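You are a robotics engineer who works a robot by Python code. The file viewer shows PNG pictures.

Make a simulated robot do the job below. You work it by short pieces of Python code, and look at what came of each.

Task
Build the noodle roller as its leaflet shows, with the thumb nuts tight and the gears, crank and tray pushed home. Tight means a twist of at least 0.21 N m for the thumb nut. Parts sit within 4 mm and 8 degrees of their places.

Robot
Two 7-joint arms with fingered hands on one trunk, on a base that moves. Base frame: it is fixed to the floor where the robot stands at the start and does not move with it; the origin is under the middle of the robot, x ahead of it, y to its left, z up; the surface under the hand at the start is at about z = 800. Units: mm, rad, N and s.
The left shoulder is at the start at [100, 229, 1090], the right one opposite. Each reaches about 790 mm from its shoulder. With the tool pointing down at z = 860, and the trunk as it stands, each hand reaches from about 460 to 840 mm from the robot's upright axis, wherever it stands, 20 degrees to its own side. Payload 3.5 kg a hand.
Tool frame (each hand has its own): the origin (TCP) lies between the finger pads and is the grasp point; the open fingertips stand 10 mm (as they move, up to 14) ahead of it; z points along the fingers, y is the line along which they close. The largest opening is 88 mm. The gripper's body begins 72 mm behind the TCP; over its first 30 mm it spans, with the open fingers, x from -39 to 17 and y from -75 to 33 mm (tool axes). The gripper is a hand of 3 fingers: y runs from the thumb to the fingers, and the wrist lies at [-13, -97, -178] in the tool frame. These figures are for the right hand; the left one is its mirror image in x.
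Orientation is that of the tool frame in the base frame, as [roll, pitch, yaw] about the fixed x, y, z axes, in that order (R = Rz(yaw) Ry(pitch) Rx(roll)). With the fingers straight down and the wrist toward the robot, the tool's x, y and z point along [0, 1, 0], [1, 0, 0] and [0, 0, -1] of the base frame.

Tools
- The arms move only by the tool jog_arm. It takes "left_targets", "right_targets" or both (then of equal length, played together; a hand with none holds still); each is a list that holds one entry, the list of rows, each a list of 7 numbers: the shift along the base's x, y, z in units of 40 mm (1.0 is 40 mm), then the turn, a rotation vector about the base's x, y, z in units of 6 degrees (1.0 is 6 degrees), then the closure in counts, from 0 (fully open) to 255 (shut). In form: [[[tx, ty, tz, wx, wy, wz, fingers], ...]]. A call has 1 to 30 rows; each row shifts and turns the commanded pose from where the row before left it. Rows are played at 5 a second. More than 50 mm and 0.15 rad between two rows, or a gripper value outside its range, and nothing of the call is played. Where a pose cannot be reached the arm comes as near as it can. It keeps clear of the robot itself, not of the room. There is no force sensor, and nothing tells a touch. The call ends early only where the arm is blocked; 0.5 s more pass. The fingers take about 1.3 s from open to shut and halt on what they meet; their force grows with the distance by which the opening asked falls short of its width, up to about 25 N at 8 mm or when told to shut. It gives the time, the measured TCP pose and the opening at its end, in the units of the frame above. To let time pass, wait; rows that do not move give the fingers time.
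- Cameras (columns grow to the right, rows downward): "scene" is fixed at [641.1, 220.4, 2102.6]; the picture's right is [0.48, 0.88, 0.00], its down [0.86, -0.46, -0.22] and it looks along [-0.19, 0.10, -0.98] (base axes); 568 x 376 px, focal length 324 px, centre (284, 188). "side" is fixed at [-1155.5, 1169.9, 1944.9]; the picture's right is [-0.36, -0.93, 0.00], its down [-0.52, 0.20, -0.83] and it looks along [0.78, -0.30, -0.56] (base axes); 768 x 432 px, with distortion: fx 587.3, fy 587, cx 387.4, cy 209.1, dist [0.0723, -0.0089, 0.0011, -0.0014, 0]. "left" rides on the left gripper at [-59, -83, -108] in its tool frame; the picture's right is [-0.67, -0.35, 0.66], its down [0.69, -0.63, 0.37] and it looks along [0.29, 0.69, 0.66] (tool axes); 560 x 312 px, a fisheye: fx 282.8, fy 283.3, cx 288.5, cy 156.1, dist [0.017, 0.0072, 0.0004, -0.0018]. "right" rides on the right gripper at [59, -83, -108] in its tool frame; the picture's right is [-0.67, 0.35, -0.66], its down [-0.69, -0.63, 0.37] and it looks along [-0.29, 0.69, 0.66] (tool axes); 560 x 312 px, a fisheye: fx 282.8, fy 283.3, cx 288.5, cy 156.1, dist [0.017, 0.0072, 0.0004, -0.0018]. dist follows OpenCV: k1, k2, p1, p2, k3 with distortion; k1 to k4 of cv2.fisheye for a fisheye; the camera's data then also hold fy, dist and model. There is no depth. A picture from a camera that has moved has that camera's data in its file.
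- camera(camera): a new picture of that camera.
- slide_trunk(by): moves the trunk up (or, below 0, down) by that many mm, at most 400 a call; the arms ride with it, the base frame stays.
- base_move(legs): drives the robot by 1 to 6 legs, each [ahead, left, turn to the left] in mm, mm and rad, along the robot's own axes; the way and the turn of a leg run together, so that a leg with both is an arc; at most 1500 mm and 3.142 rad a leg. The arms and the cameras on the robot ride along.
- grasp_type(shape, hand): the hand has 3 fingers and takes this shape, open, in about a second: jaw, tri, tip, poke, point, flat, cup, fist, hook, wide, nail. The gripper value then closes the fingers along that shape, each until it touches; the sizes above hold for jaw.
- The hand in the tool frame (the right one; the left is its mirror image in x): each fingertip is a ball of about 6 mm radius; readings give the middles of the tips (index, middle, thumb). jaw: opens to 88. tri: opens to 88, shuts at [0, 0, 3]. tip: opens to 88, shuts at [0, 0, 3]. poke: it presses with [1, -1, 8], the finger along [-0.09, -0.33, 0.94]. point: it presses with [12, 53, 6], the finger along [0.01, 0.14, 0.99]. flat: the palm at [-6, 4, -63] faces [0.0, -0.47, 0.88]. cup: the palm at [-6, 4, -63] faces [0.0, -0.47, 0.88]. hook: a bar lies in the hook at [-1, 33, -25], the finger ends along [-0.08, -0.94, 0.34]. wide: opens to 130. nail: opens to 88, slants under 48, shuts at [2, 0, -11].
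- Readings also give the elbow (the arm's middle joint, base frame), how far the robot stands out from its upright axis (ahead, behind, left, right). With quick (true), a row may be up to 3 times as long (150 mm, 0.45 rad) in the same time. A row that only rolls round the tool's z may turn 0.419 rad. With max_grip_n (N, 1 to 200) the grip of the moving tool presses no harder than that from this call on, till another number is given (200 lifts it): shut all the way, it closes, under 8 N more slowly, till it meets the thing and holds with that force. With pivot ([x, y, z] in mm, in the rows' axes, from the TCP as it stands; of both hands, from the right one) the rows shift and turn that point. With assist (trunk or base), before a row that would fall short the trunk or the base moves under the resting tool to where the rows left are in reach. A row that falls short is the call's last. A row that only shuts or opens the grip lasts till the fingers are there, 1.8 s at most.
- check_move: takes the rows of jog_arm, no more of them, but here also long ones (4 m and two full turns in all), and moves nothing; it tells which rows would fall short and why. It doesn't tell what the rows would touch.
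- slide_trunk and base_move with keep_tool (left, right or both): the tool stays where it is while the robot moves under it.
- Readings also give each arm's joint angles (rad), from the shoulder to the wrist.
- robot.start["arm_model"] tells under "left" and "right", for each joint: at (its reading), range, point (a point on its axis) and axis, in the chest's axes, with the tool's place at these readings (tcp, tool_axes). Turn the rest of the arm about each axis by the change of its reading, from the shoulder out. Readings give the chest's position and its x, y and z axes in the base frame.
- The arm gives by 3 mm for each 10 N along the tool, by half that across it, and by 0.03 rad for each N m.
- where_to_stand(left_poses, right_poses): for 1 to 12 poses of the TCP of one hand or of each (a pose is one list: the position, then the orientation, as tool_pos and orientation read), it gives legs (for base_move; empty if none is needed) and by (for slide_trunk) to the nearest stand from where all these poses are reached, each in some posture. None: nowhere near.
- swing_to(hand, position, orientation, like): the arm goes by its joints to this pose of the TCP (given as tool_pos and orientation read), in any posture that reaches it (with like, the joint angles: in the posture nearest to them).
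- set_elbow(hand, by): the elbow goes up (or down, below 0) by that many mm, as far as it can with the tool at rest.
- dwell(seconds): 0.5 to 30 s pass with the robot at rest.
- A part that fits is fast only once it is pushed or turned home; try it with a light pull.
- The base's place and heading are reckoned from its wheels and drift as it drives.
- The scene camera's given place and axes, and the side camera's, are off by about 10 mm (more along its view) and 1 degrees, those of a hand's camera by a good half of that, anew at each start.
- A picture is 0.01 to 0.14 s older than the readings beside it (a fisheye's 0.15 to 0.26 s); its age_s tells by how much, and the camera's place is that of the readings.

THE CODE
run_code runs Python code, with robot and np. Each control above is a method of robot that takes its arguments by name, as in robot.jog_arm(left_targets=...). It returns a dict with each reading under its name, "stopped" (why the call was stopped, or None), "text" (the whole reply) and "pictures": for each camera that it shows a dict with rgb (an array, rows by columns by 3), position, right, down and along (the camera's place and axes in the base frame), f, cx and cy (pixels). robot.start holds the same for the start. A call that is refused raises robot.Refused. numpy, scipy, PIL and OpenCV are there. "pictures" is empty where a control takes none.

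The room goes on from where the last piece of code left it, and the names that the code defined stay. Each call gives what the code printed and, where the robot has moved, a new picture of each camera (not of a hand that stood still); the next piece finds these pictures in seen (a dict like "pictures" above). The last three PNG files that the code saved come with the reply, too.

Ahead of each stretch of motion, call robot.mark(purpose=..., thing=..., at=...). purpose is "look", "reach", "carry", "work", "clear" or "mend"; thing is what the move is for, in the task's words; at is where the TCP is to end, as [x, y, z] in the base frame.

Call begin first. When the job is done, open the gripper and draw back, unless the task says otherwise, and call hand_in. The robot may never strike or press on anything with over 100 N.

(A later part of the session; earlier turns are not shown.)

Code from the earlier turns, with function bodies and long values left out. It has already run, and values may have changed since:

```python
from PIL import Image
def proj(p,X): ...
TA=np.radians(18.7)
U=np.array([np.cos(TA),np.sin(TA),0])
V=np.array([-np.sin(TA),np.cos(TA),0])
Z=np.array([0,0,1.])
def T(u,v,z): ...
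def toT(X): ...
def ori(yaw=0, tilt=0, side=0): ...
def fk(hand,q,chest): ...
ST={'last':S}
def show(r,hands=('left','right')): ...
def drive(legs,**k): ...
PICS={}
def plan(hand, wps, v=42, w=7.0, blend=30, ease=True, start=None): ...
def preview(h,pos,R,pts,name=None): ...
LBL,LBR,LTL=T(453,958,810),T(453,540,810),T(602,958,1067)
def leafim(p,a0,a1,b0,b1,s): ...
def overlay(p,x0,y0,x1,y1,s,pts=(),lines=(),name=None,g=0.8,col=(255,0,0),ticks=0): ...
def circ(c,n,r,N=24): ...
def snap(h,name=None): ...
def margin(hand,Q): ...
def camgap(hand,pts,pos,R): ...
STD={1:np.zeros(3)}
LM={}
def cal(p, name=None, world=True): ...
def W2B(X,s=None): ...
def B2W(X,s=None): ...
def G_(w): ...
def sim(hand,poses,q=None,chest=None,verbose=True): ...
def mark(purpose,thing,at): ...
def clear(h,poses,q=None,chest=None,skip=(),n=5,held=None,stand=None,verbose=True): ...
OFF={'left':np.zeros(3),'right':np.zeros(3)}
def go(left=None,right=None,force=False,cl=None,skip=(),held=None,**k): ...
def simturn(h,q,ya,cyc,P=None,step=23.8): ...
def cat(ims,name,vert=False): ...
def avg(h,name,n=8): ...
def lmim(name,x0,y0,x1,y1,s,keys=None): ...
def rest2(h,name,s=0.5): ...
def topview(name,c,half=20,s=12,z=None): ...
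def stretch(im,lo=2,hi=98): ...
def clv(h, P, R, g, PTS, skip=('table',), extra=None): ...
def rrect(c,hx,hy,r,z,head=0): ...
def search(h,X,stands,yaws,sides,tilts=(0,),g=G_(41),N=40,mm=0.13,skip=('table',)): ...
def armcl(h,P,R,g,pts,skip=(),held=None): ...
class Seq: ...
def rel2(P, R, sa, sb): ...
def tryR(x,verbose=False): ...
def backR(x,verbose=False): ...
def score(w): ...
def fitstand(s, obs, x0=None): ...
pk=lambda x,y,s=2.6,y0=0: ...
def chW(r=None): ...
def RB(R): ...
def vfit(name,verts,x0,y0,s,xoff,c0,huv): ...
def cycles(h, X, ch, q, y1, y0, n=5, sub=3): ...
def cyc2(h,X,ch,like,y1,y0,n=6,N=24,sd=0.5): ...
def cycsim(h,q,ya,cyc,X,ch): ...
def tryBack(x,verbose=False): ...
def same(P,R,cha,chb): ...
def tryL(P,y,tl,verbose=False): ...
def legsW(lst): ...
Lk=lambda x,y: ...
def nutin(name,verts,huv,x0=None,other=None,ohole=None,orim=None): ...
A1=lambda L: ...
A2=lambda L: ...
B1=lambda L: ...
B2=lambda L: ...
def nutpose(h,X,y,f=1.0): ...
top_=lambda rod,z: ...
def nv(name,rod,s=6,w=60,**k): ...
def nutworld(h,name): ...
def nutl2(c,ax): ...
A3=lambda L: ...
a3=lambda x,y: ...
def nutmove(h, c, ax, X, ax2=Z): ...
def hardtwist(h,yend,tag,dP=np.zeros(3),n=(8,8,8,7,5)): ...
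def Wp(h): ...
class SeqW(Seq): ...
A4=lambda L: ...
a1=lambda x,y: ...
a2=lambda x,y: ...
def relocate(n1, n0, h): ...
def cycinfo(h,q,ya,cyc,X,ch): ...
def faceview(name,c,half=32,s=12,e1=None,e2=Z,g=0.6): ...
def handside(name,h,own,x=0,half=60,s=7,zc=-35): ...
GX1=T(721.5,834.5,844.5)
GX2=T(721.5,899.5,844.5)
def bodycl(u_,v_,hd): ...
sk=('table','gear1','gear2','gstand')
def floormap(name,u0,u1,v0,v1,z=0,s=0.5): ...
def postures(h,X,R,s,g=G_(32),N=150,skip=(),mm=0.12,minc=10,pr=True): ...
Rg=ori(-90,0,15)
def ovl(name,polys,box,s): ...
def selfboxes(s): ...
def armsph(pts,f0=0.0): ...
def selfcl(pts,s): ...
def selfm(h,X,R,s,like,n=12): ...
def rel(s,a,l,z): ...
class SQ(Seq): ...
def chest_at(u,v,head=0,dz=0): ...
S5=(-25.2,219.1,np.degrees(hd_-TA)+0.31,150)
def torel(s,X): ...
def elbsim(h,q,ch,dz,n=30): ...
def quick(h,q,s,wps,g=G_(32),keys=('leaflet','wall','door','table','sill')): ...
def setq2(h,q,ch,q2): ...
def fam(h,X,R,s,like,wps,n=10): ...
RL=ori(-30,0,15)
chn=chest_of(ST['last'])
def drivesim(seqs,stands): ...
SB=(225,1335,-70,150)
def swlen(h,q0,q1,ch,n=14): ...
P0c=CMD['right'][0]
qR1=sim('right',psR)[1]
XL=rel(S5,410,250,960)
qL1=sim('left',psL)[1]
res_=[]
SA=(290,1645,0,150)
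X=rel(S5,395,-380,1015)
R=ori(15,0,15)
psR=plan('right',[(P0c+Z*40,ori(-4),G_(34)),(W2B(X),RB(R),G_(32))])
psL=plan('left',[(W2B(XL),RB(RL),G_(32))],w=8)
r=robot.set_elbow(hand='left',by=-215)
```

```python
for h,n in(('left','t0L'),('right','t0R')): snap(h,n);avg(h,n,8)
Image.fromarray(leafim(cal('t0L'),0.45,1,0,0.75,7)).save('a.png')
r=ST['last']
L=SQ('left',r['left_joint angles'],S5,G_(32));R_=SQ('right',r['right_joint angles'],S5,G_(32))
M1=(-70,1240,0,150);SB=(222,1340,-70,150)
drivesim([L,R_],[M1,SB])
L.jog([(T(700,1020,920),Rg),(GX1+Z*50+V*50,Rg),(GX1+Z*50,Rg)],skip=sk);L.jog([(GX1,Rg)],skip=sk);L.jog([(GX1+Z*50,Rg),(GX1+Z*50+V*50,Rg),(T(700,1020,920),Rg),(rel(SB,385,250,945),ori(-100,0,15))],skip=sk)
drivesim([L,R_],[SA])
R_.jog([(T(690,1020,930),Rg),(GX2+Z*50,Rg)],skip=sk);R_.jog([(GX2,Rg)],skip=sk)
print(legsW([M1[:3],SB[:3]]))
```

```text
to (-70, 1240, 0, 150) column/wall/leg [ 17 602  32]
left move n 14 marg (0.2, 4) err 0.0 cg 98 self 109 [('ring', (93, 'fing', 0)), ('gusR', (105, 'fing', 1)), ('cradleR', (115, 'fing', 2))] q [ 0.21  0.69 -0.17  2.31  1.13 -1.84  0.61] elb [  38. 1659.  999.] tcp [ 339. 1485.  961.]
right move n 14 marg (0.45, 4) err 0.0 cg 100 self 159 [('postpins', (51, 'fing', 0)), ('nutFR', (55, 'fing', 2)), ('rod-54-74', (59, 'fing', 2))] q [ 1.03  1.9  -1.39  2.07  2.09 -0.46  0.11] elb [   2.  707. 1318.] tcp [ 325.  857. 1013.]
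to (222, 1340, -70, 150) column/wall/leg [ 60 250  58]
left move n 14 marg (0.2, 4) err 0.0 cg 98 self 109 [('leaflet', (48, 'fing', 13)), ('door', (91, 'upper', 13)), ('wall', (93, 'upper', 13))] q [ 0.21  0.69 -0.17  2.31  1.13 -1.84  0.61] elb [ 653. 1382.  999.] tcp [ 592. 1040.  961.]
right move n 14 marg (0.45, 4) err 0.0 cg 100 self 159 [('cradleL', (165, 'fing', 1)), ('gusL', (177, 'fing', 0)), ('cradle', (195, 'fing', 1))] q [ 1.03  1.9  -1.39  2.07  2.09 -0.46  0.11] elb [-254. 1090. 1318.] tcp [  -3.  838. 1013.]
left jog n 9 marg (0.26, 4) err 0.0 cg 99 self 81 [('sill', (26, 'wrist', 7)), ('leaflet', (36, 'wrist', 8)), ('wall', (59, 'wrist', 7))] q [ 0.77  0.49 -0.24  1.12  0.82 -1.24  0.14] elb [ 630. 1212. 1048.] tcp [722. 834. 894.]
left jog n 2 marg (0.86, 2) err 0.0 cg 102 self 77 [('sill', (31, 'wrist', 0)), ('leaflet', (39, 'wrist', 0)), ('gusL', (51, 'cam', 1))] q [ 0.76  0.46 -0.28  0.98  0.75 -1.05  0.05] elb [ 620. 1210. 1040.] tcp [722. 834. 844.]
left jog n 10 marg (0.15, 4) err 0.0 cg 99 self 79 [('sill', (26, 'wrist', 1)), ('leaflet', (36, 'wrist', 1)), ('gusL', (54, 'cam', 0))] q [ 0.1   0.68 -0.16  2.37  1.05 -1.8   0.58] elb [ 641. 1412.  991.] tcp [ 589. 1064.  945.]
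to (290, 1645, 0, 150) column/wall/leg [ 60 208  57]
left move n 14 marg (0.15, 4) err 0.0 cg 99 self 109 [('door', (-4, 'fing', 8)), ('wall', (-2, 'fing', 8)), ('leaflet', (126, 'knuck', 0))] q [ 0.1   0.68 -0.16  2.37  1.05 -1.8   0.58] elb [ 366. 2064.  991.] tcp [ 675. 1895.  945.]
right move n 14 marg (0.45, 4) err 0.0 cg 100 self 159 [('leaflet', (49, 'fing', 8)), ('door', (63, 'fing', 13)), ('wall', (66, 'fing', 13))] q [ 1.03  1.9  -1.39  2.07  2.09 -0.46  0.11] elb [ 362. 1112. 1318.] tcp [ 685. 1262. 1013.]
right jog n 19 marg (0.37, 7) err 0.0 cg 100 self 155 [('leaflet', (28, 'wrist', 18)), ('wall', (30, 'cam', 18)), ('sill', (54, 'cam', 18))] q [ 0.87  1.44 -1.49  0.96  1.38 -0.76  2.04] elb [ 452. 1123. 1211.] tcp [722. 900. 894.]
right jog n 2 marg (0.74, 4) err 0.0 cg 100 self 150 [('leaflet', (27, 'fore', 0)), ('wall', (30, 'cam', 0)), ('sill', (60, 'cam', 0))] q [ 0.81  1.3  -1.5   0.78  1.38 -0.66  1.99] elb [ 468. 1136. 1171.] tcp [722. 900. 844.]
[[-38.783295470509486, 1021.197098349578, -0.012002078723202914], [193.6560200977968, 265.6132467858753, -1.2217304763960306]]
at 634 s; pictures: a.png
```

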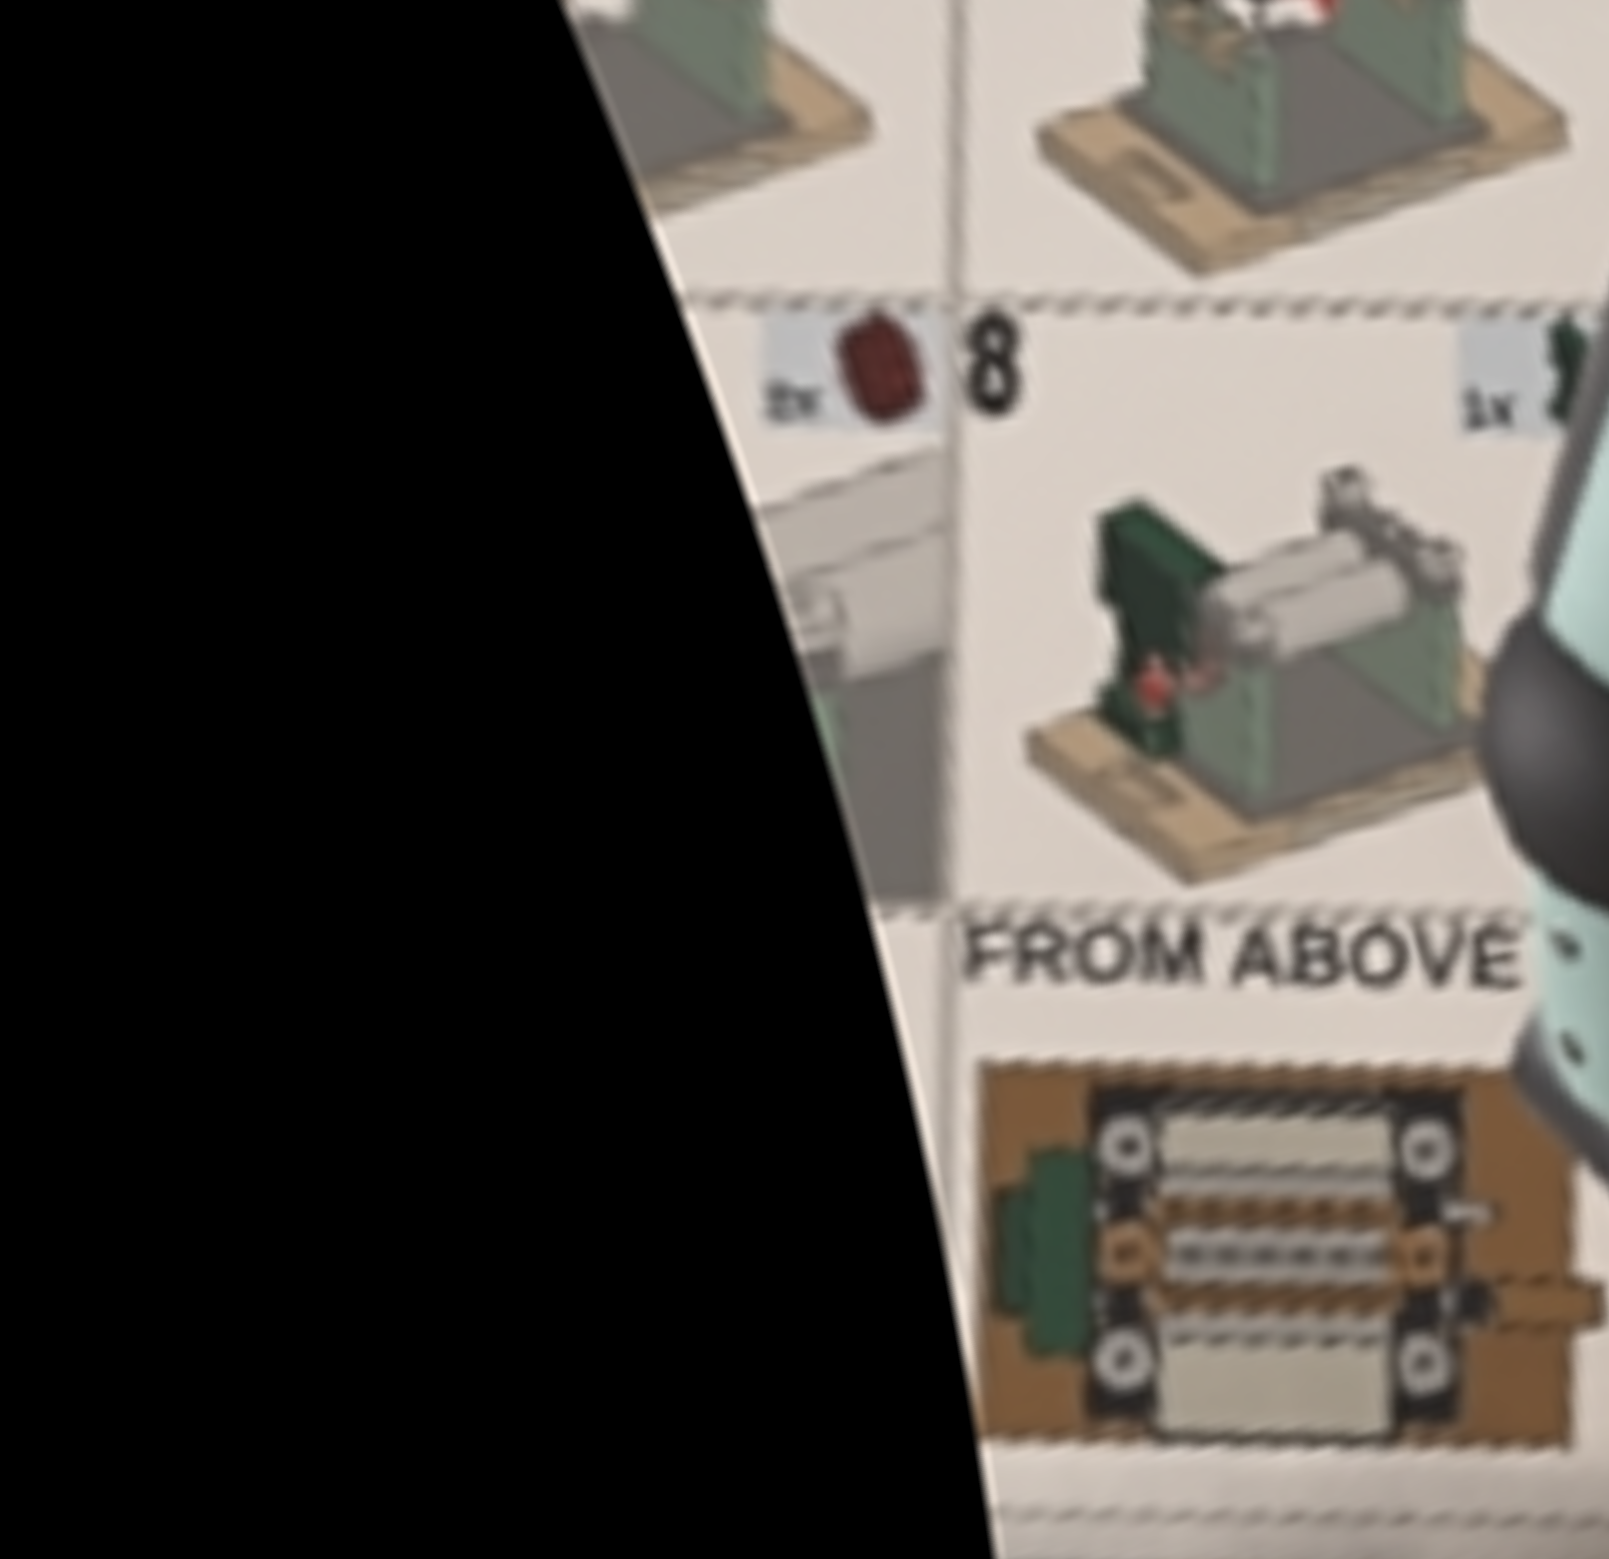

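```python
SB=(222,1355,-69,150)
mark('reach','gears',W2B(rel(SB,406,246,960)))
r=drive(legsW([M1[:3],SB[:3]]))
STD[6]=STD[5].copy();ST['stand']=6
r=robot.dwell(seconds=0.5);ST['last']=r
for h,n in(('left','s6L'),('right','s6R')): snap(h,n);avg(h,n,6)
print(toT(B2W([*r['robot x, y, heading'][:2],0])),np.degrees(r['robot x, y, heading'][2]-TA))
print({k:toT(v).round(0) for k,v in LM.items()})
Image.fromarray(PICS['s6L']['rgb']).resize((1680,936),Image.LANCZOS).save('a.png');Image.fromarray(PICS['s6R']['rgb']).resize((1680,936),Image.LANCZOS).save('b.png')
```

```text
t 642.8 stopped None base [-201.1, 1340.6, -0.906] chest [-208.8, 1351.5, 1229.4]
left T [ 612.1 1036.   959.4] err [0. 0. 0.] rot err [0. 0. 0.] w 33.7 elb [ 675. 1380. 1001.] q [ 0.22  0.69 -0.18  2.31  1.13 -1.84  0.61]
right T [  16.   838.1 1011.5] err [0. 0. 0.] rot err [0. 0. 0.] w 33.9 elb [-230. 1096. 1320.] q [ 1.03  1.9  -1.39  2.07  2.09 -0.46  0.11]
[ 235.58971895 1336.80559343    0.        ] -70.49538467982642
{'wBL': array([586., 278., 825.]), 'kBL': array([521., 268., 825.]), 'kBR': array([522., 241., 825.]), 'kFR': array([461., 240., 825.]), 'kFL': array([460., 267., 825.]), 'pBL': array([575., 222., 831.]), 'f1R': array([495., 350., 900.]), 'f1L': array([493., 458., 900.]), 'tBR': array([504., 396., 900.]), 'tFR': array([485., 395., 899.]), 'tFL': array([484., 412., 899.]), 'tBL': array([504., 413., 900.]), 'f2R': array([741., 427., 899.]), 'c2L': array([541., 493., 815.]), 'c2P': array([540., 439., 829.]), 'lfoot': array([648., 527., 802.]), 'lBR': array([455., 529., 804.]), 'svBL': array([742., 266., 830.]), 'mBR': array([401., 366., 833.]), 'mIn': array([393., 467., 825.]), 'mcBR': array([424., 343., 834.]), 'f1bR': array([486., 339., 800.]), 'f1bL': array([483., 469., 800.]), 'wFL': array([396.,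 276., 825.]), 'c2R': array([540., 385., 815.]), 'svBR': array([741.,  77., 829.]), 'rBL': array([547., 202., 966.]), 'hL': array([735.,  20., 809.]), 'pFL': array([407., 220., 831.]), 'm0BL': array([410., 533., 834.]), 'm0cBL': array([434., 555., 832.]), 'rFL': array([438., 200., 966.]), 'wBR': array([590., -22., 825.]), 'wFR': array([400., -24., 825.]), 'rFR': array([440.,  51., 966.]), 'rBR': array([549.,  53., 966.]), 'n1': array([356.,  -9., 815.]), '_L25_25': array([465., 557., 824.]), '_L25_121': array([515., 553., 910.]), '_L57_89': array([500., 584., 882.]), '_L57_153': array([531., 585., 937.]), '_L89_25': array([468., 616., 828.]), '_L89_57': array([484., 616., 855.]), '_L89_89': array([500., 616., 882.]), '_L89_121': array([516., 616., 909.]), '_L89_217': array([563., 616., 991.]), '_L121_25': array([469., 647., 826.]), '_L121_57': array([484., 647., 855.]), '_L121_89': array([500., 647., 882.]), '_L121_185': array([548., 647., 964.]), '_L121_217': array([563., 647., 991.]), '_L121_249': array([ 579.,  647., 1018.]), '_L153_25': array([468., 679., 827.]), '_L153_57': array([484., 679., 855.]), '_L153_89': array([500., 679., 882.]), '_L153_121': array([516., 679., 909.]), '_L153_153': array([532., 679., 936.]), '_L153_217': array([564., 679., 991.]), '_L153_249': array([ 579.,  679., 1018.]), '_L185_25': array([468., 711., 826.]), '_L185_57': array([484., 711., 854.]), '_L185_89': array([500., 711., 881.]), '_L185_121': array([516., 711., 909.]), '_L185_185': array([548., 711., 963.]), '_L185_217': array([564., 711., 991.]), '_L185_249': array([ 580.,  711., 1018.]), '_L185_281': array([ 595.,  710., 1045.]), '_L217_25': array([468., 743., 826.]), '_L217_89': array([500., 743., 881.]), '_L217_185': array([548., 743., 963.]), '_L217_217': array([563., 748., 989.]),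 '_L217_249': array([ 580.,  749., 1017.]), '_L217_281': array([ 597.,  749., 1045.]), '_L249_57': array([485., 775., 850.]), '_L249_89': array([501., 775., 878.]), '_L249_121': array([517., 775., 906.]), '_L249_153': array([533., 775., 934.]), '_L249_217': array([563., 780., 989.]), '_L249_249': array([ 580.,  780., 1017.]), '_L249_281': array([ 596.,  780., 1044.]), '_L281_25': array([469., 807., 822.]), '_L281_57': array([486., 807., 849.]), '_L281_121': array([517., 807., 906.]), '_L281_153': array([534., 807., 933.]), '_L281_185': array([548., 807., 962.]), '_L281_217': array([564., 807., 990.]), '_L281_249': array([ 580.,  812., 1017.]), '_L281_281': array([ 596.,  812., 1044.]), '_L313_89': array([501., 839., 878.]), '_L313_185': array([549., 839., 962.]), '_L313_217': array([565., 839., 989.]), '_L313_249': array([ 580.,  839., 1017.]), '_L313_281': array([ 597.,  844., 1044.]), '_L345_25': array([469., 872., 821.]), '_L345_89': array([500., 871., 878.]), '_L345_249': array([ 580.,  871., 1017.]), '_L345_281': array([ 595.,  871., 1045.]), '_L377_25': array([469., 904., 820.]), '_L377_121': array([517., 904., 906.]), '_L409_25': array([469., 937., 820.]), '_L409_185': array([549., 936., 961.]), 'f1tBR': array([505., 339., 901.]), 'f1tFR': array([485., 339., 900.]), 'f1tFL': array([482., 468., 901.]), 'c1B': array([355., 250., 815.]), 'bFL': array([438., 200., 831.]), 'bBL': array([547., 202., 831.]), 'bFR': array([440.,  51., 831.]), 'bBR': array([549.,  53., 831.]), 'eFL': array([438., 200., 947.]), 'eBL': array([547., 202., 947.]), 'f2L': array([739., 535., 901.]), 'n2': array([270., -11., 816.]), 'c1F': array([246., 252., 816.]), 'nL': array([358., 914., 816.]), 'lTR': array([ 608.,  526., 1065.]), 'lTL': array([ 608.,  946., 1066.]), 'lBL': array([459., 949.,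 805.]), 'hR': array([ 730., -130.,  808.]), 'pin': array([598., -98., 915.]), 'post1': array([472., -99., 950.]), 'rkBL': array([645., -74., 821.]), 'rkBR': array([ 643., -126.,  822.]), 'ArBR': array([548.,  53., 967.]), 'AwBR': array([589., -22., 826.]), 'AwFR': array([400., -24., 825.]), 'ApBR': array([579.,  33., 832.]), 'nB': array([737., 647., 816.]), 'ArFL': array([438., 201., 967.]), 'ArBL': array([547., 202., 967.]), 'ArFR': array([440.,  51., 967.]), 'ApFL': array([408., 220., 832.]), 'ApBL': array([576., 222., 832.]), 'ApFR': array([410.,  31., 832.])}
at 643 s; pictures: scene, right, left, side, a.png, b.png
```

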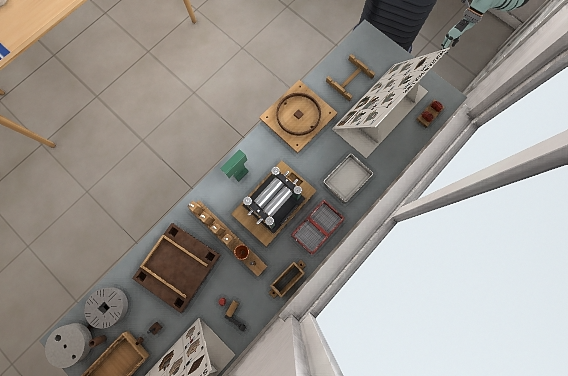

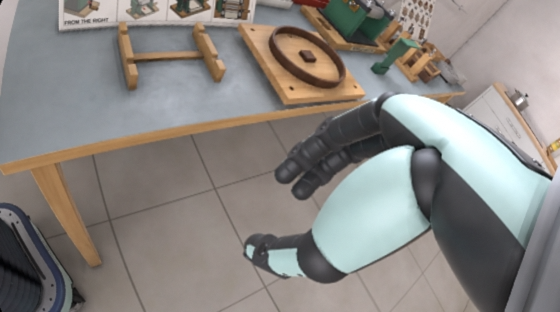

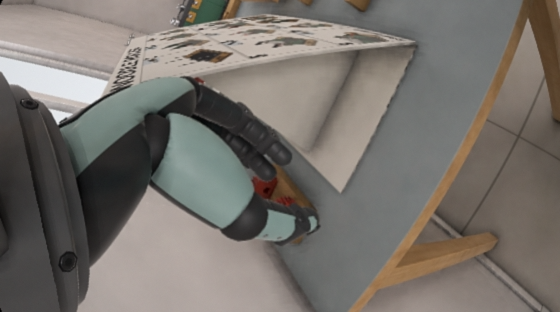

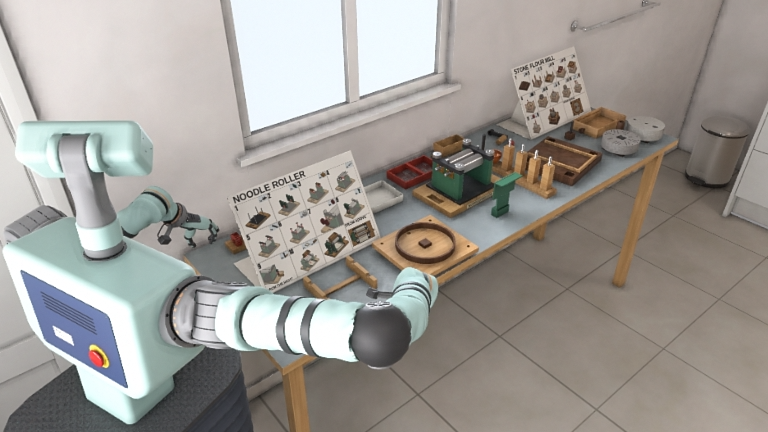

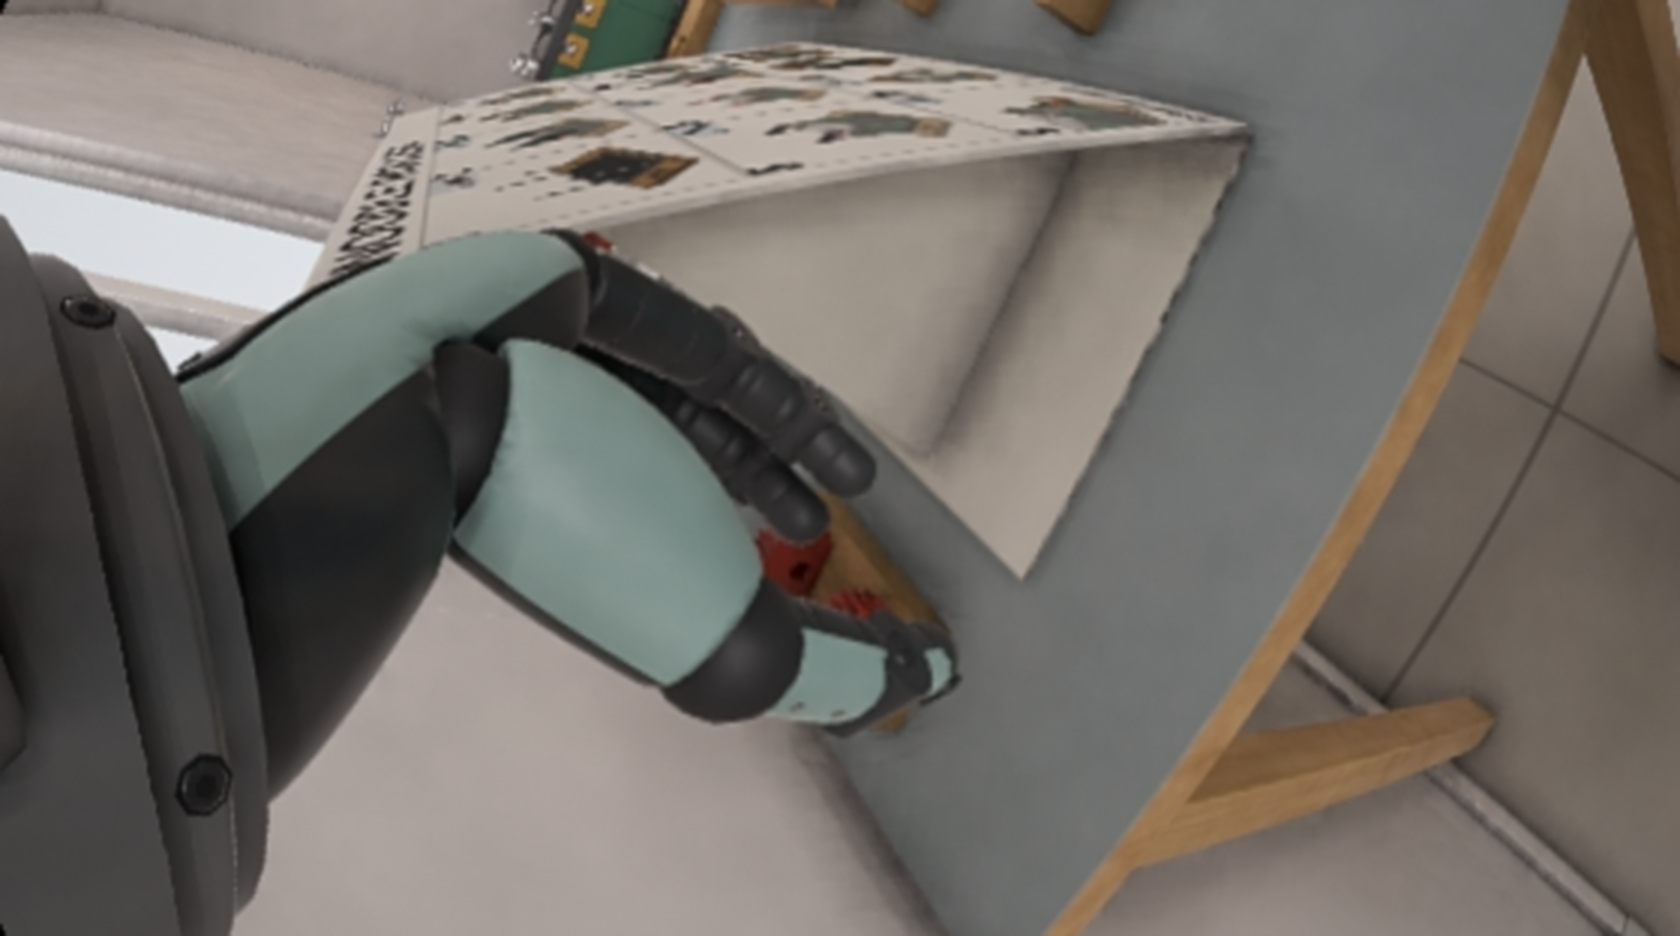

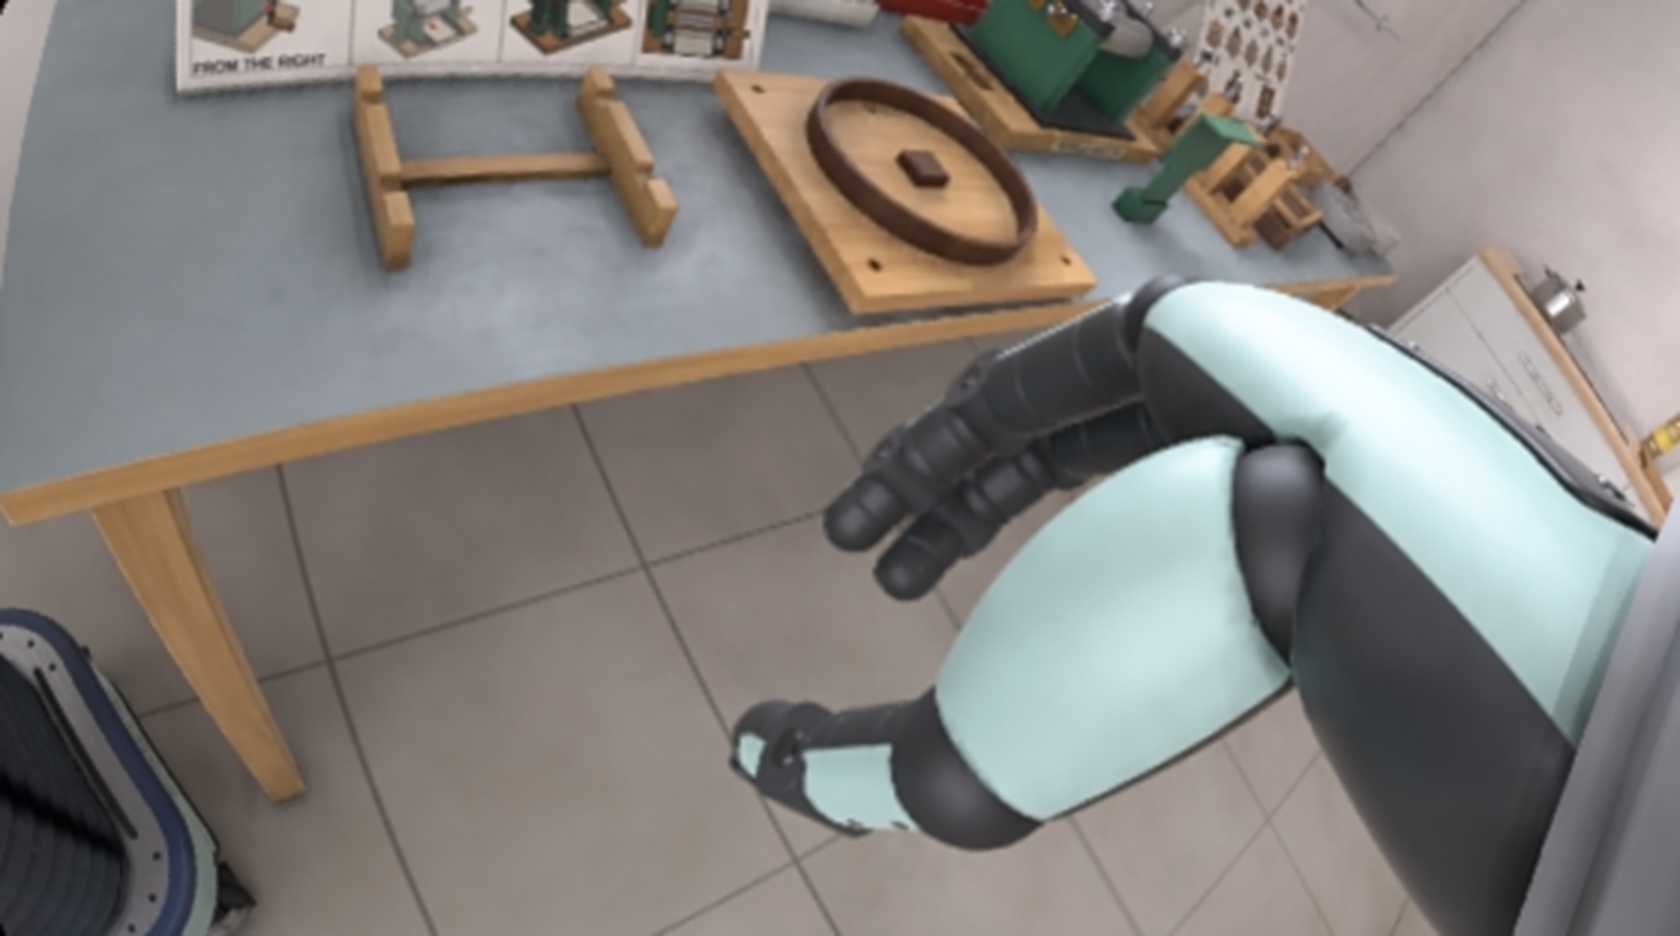

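```python
p3=lambda x,y:np.array([(x+.5)/3-.5,(y+.5)/3-.5])
fitstand(6,{'s6L':{'lBL':p3(1249,126),'lTR':p3(398,115),'lBR':p3(800,42)},'s6R':{'lBL':p3(178,91),'wFL':p3(1003,135),'wBL':p3(903,18)}})
r=ST['last'];print(toT(B2W([*r['robot x, y, heading'][:2],0])),np.degrees(r['robot x, y, heading'][2]-TA+STD[6][2]))
keys=['lBL','lBR','lTR','lTL','wFL','wBL','wFR','rBL','rFL','rBR','kFL','kBL']
for n,f in(('s6L','a.png'),('s6R','b.png')):
    overlay(cal(n),0,0,560,312,3,pts={k:LM[k] for k in keys},lines=[[T(694,806.5,815.5),T(694,928,815.5),T(750,928,815.5),T(750,806.5,815.5),T(694,806.5,815.5)],[T(205,0,800),T(205,1040,800),T(792,1040,800),T(792,700,800)],[LBL,LTL],[T(812,1200,0),T(812,900,0)]],name=f)
```

```text
stand 6 [-12.9   7.6   0. ] -0.14 [-0.1  0.  -0.3  2.2  1.5  0.7 -0.4  1.2  3.  -0.1  1.4  0.2]
[ 229.29749778 1342.59748003    0.        ] -70.64029532414114
at 643 s; pictures: a.png, b.png
```

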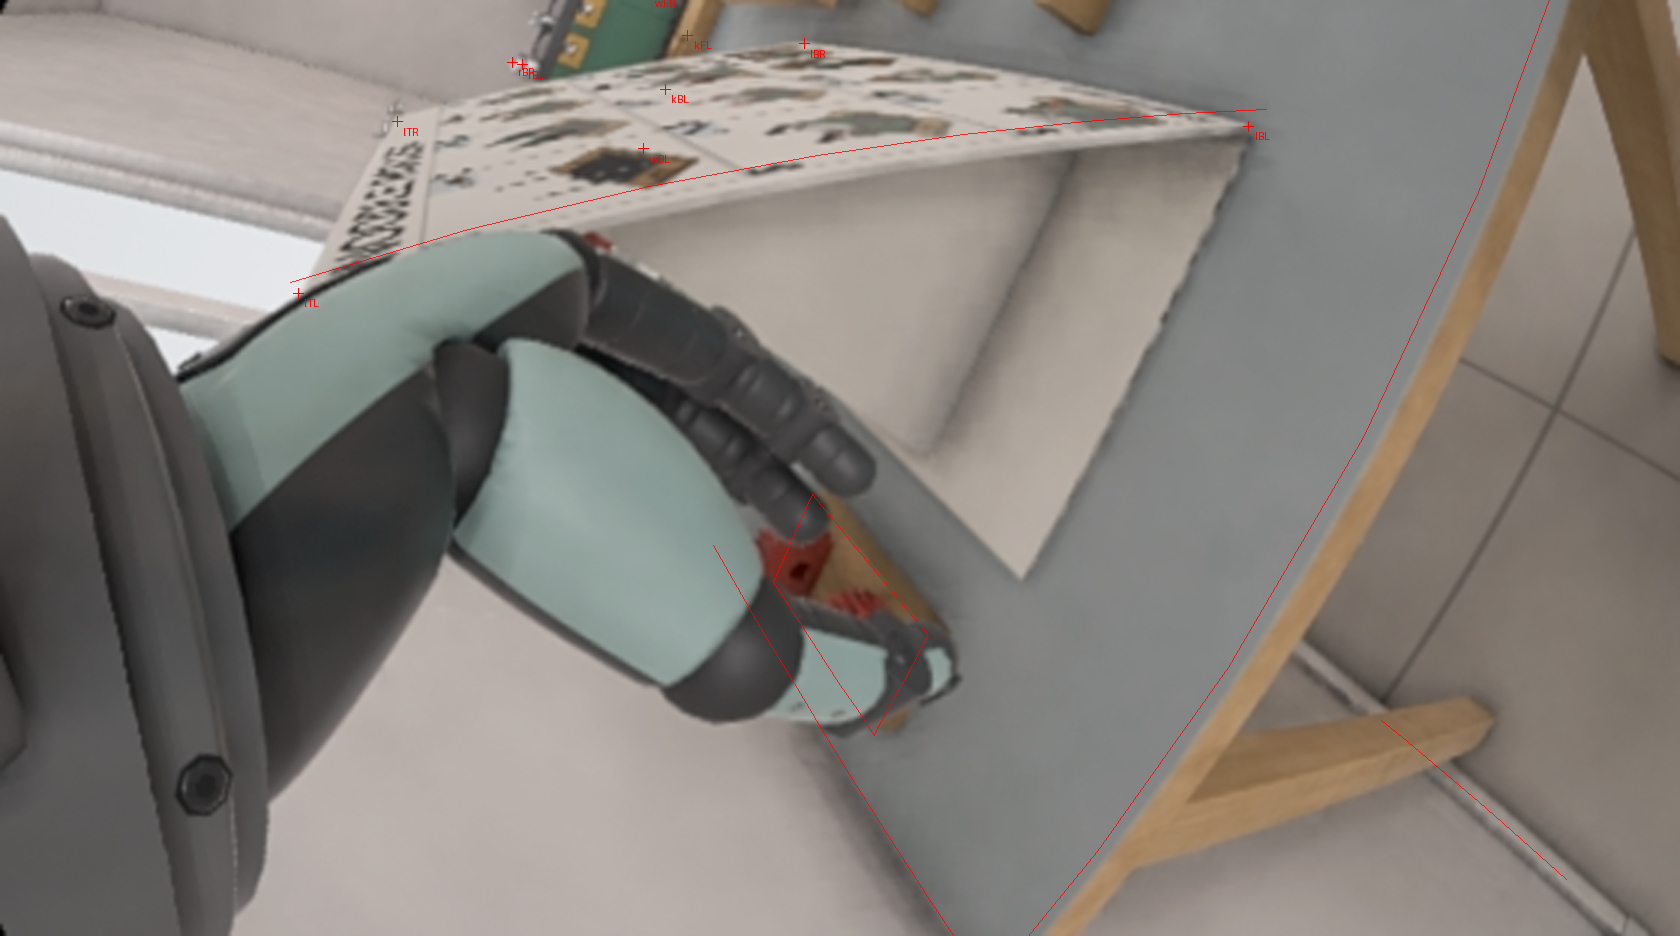

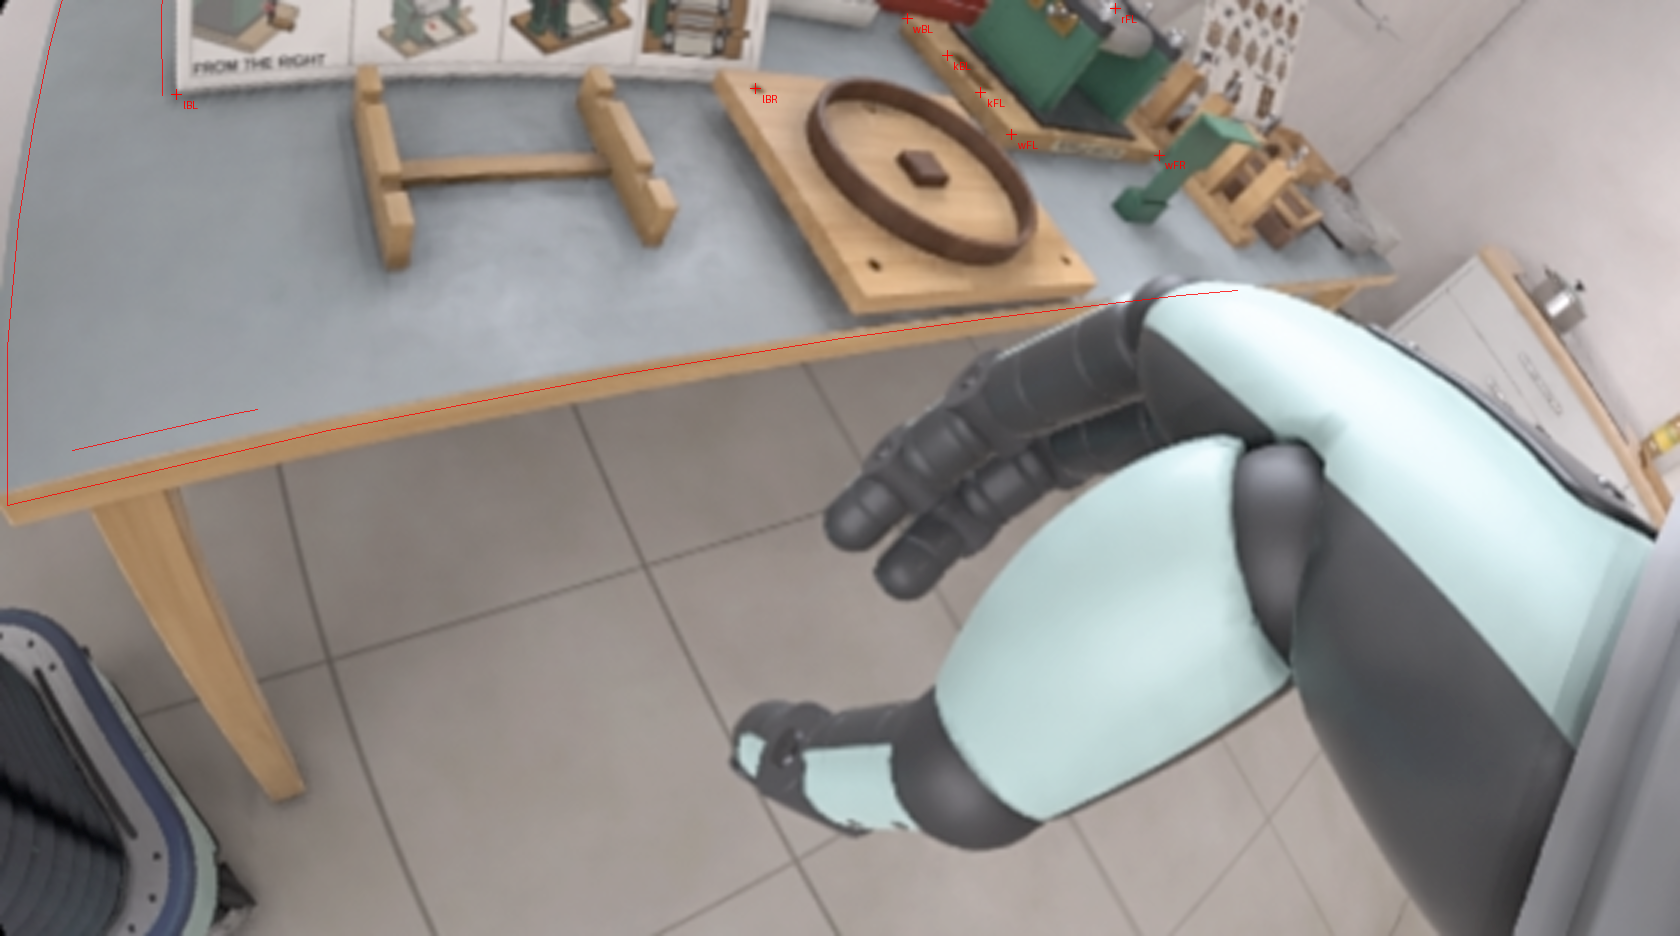

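```python
def gearl(c,e=V,r=23.7,w=8.5): return [circ(c+e*w,e,r),circ(c-e*w,e,r),[c+e*w+5*(a*U+b*Z) for a,b in((1,1),(1,-1),(-1,-1),(-1,1),(1,1))]]
G1=T(721.5,834.5,827.5);G2=T(721.5,899.5,827.5)
ims=[]
for P in [T(705,1010,915),T(718,960,895),T(720,920,890),T(721,880,885),T(721,850,875),T(721.5,834.5,865)]:
    ims.append(Image.fromarray(preview('left',P,Rg,gearl(G1)+gearl(G2))))
cat(ims[:3],'a.png');cat(ims[3:],'b.png')
```

```text
at 643 s; pictures: a.png, b.png
```

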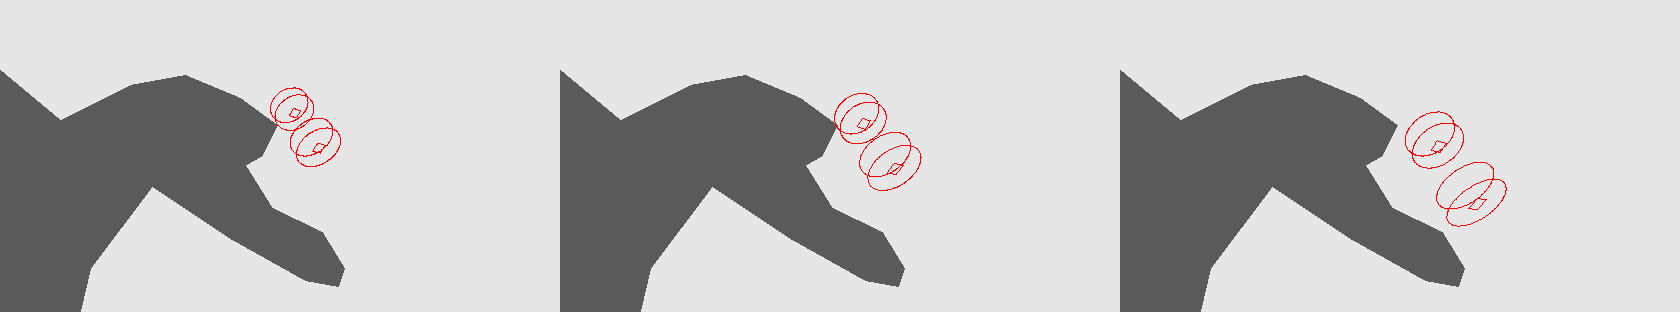

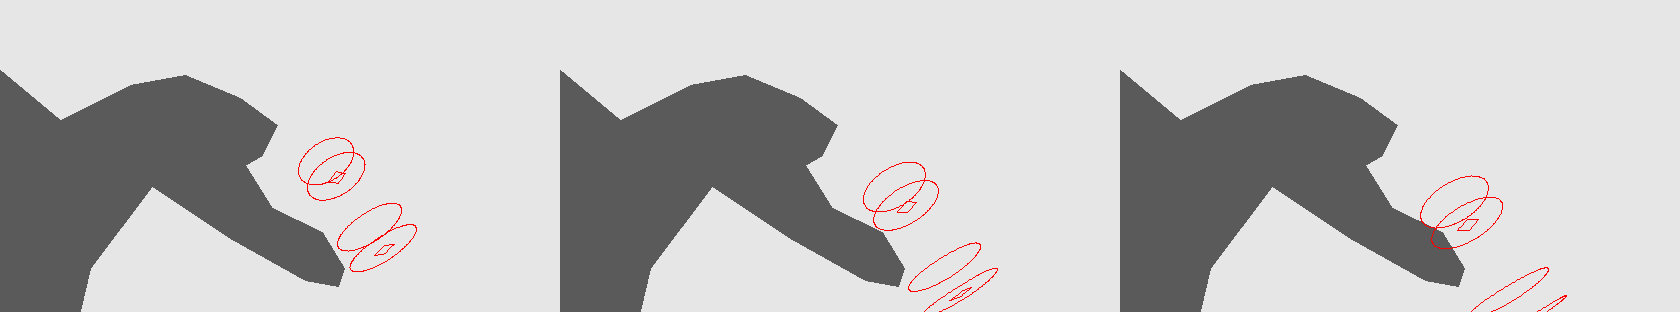

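```python
OFF['left']=T(0,0,0);OFF['right']=T(0,0,0)
Rgb=RB(Rg)
mark('reach','gear',W2B(GX1))
ps=plan('left',[(W2B(T(690,1020,925)),Rgb,G_(32)),(W2B(T(716,940,890)),Rgb,None)],blend=45)
r=go(left=ps,cl=20,skip=('gear2',))
rest2('left','g1a');avg('left','g1a',8)
overlay(cal('g1a'),230,60,410,240,6,lines=gearl(G1)+gearl(G2),name='a.png',col=(0,255,0),g=0.6)
overlay(cal('g1a'),230,60,410,240,6,name='b.png',g=0.6)
```

```text
left ok rows 6 min margin 0.27 j4 row 0 err 0.0 camgap 99 max dq 0.17 elbow zmin 999 end elb [ 659. 1317. 1006.] q [ 0.43  0.6  -0.18  1.63  0.87 -1.42  0.31]
  clear: [('leaflet', (52, 'knuck', 0)), ('sill', (62, 'palm', 5)), ('wall', (64, 'wrist', 5)), ('gstand', (64, 'fing', 5))]
t 644.9 stopped None base [-201.3, 1340.6, -0.904] chest [-207.2, 1350.9, 1229.0]
left T [727.5 935.2 890.3] err [0.6 2.2 0.3] rot err [0.03 0.16 0.01] w 33.3 elb [ 673. 1312. 1006.] q [ 0.42  0.62 -0.18  1.65  0.88 -1.42  0.32]
left settled [715.4 942.2 889.9] err [-0.6  2.2 -0.1] [-0.04  0.03 -0.12]
at 645 s; pictures: scene, left, side, a.png, b.png
```

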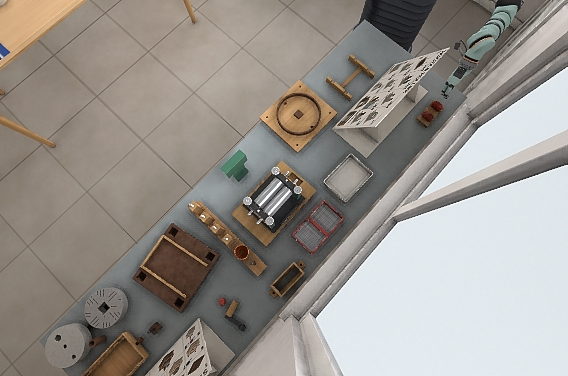

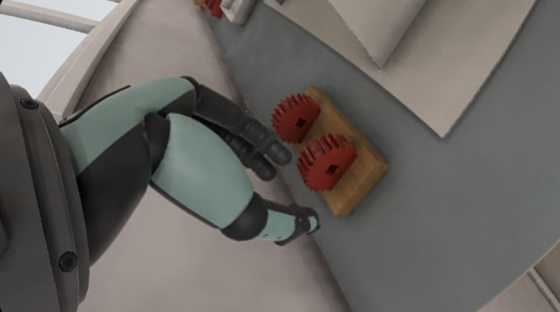

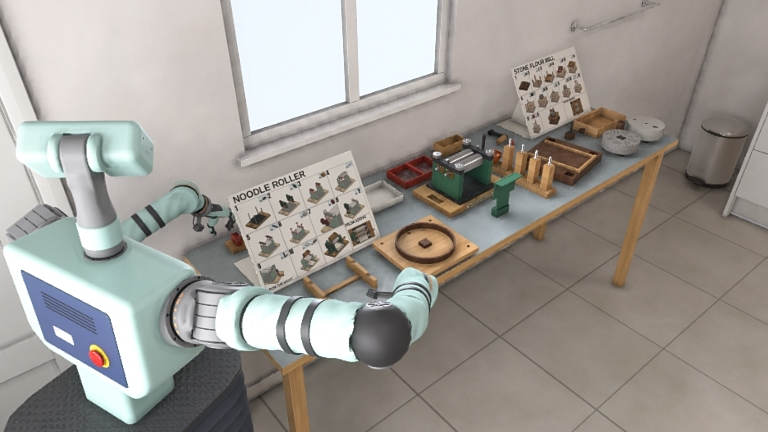

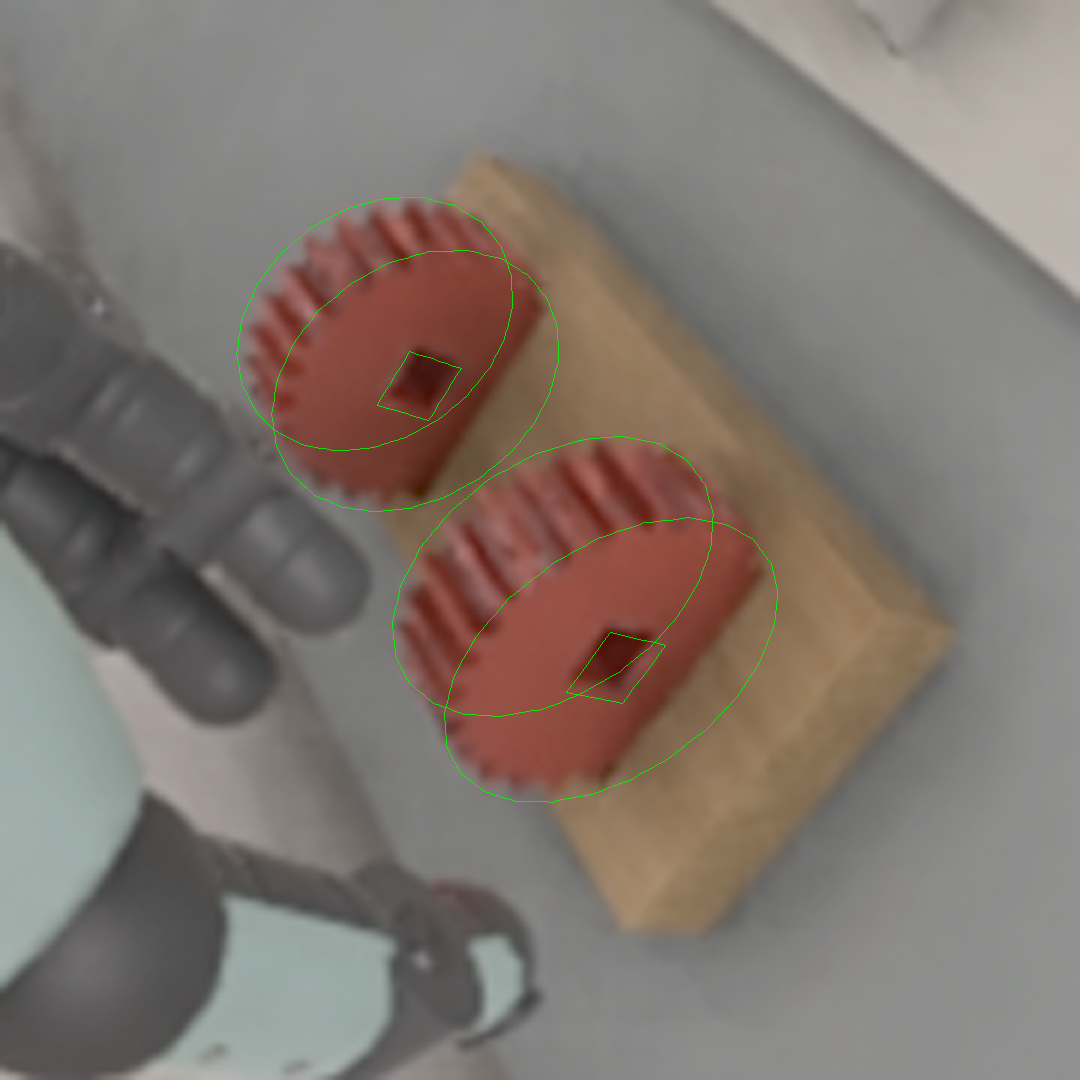

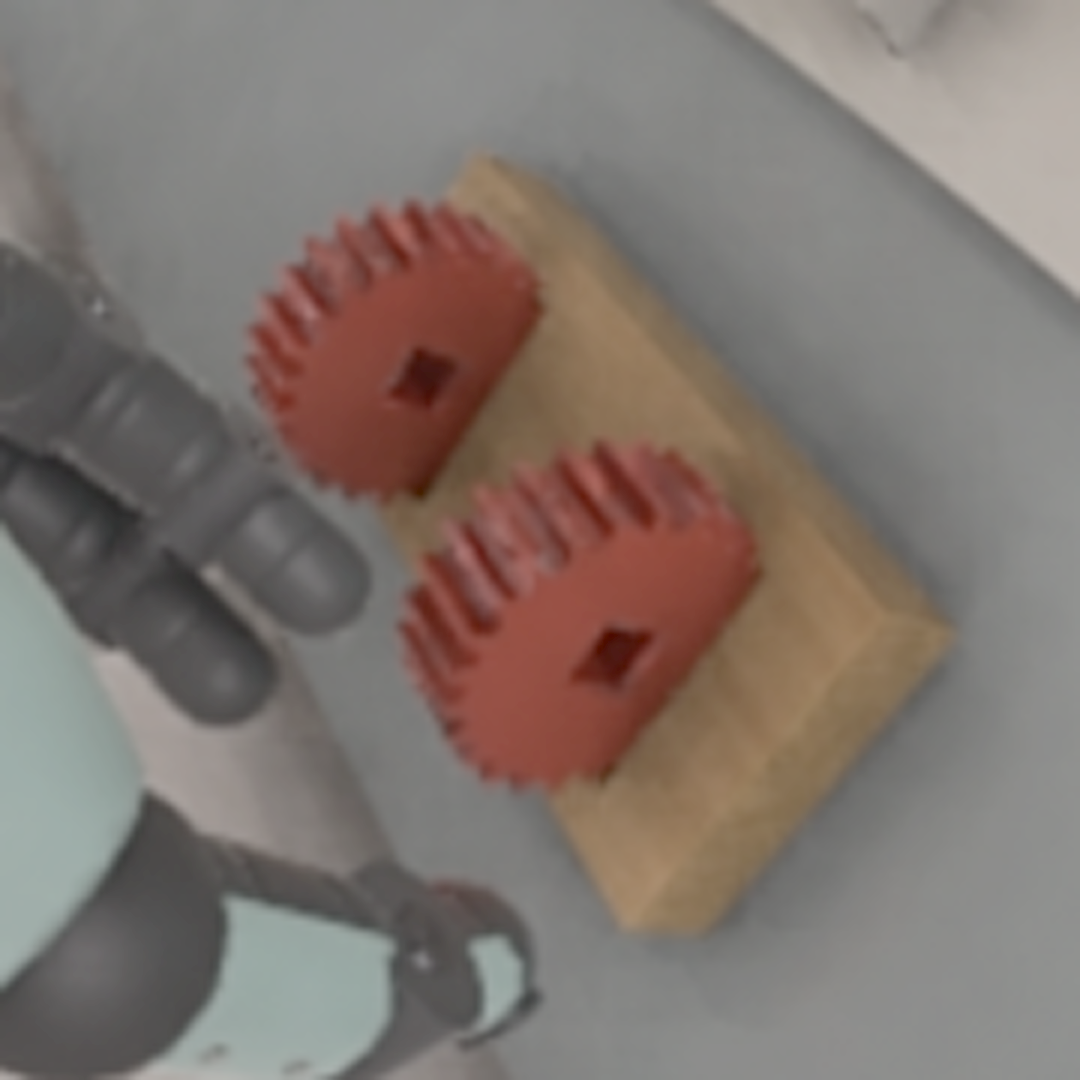

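```python
for n in ['nBa','nBb','nBc','nBd','s4R2','s4R']:
    p=cal(n);print(n,toT(p['position']).round(0),proj(p,G1).round(0))
ims=[faceview('g1a',G2+V*8.5,28,12,-U),faceview('g1a',G1+V*8.5,28,12,-U)]
cat(ims,'a.png')
cat([faceview(n,G1-V*8.5,28,12,-U) for n in('nBa','nBb')],'b.png')
```

```text
nBa [637. 472. 984.] [[226. -34.]]
nBb [655. 609. 951.] [[225.  -4.]]
nBc [653. 613. 921.] [[245. -27.]]
nBd [643. 564. 920.] [[204.  56.]]
s4R2 [ 450.  236. 1113.] [[256.  35.]]
s4R [ 509.  384. 1129.] [[210.  69.]]
code277:3: RuntimeWarning: invalid value encountered in divide
  a=np.array(im).astype(float);l,h=np.percentile(a,[lo,hi]);return Image.fromarray(np.clip((a-l)/(h-l)*255,0,255).astype(np.uint8))
code277:3: RuntimeWarning: invalid value encountered in cast
  a=np.array(im).astype(float);l,h=np.percentile(a,[lo,hi]);return Image.fromarray(np.clip((a-l)/(h-l)*255,0,255).astype(np.uint8))
at 645 s; pictures: a.png, b.png
```

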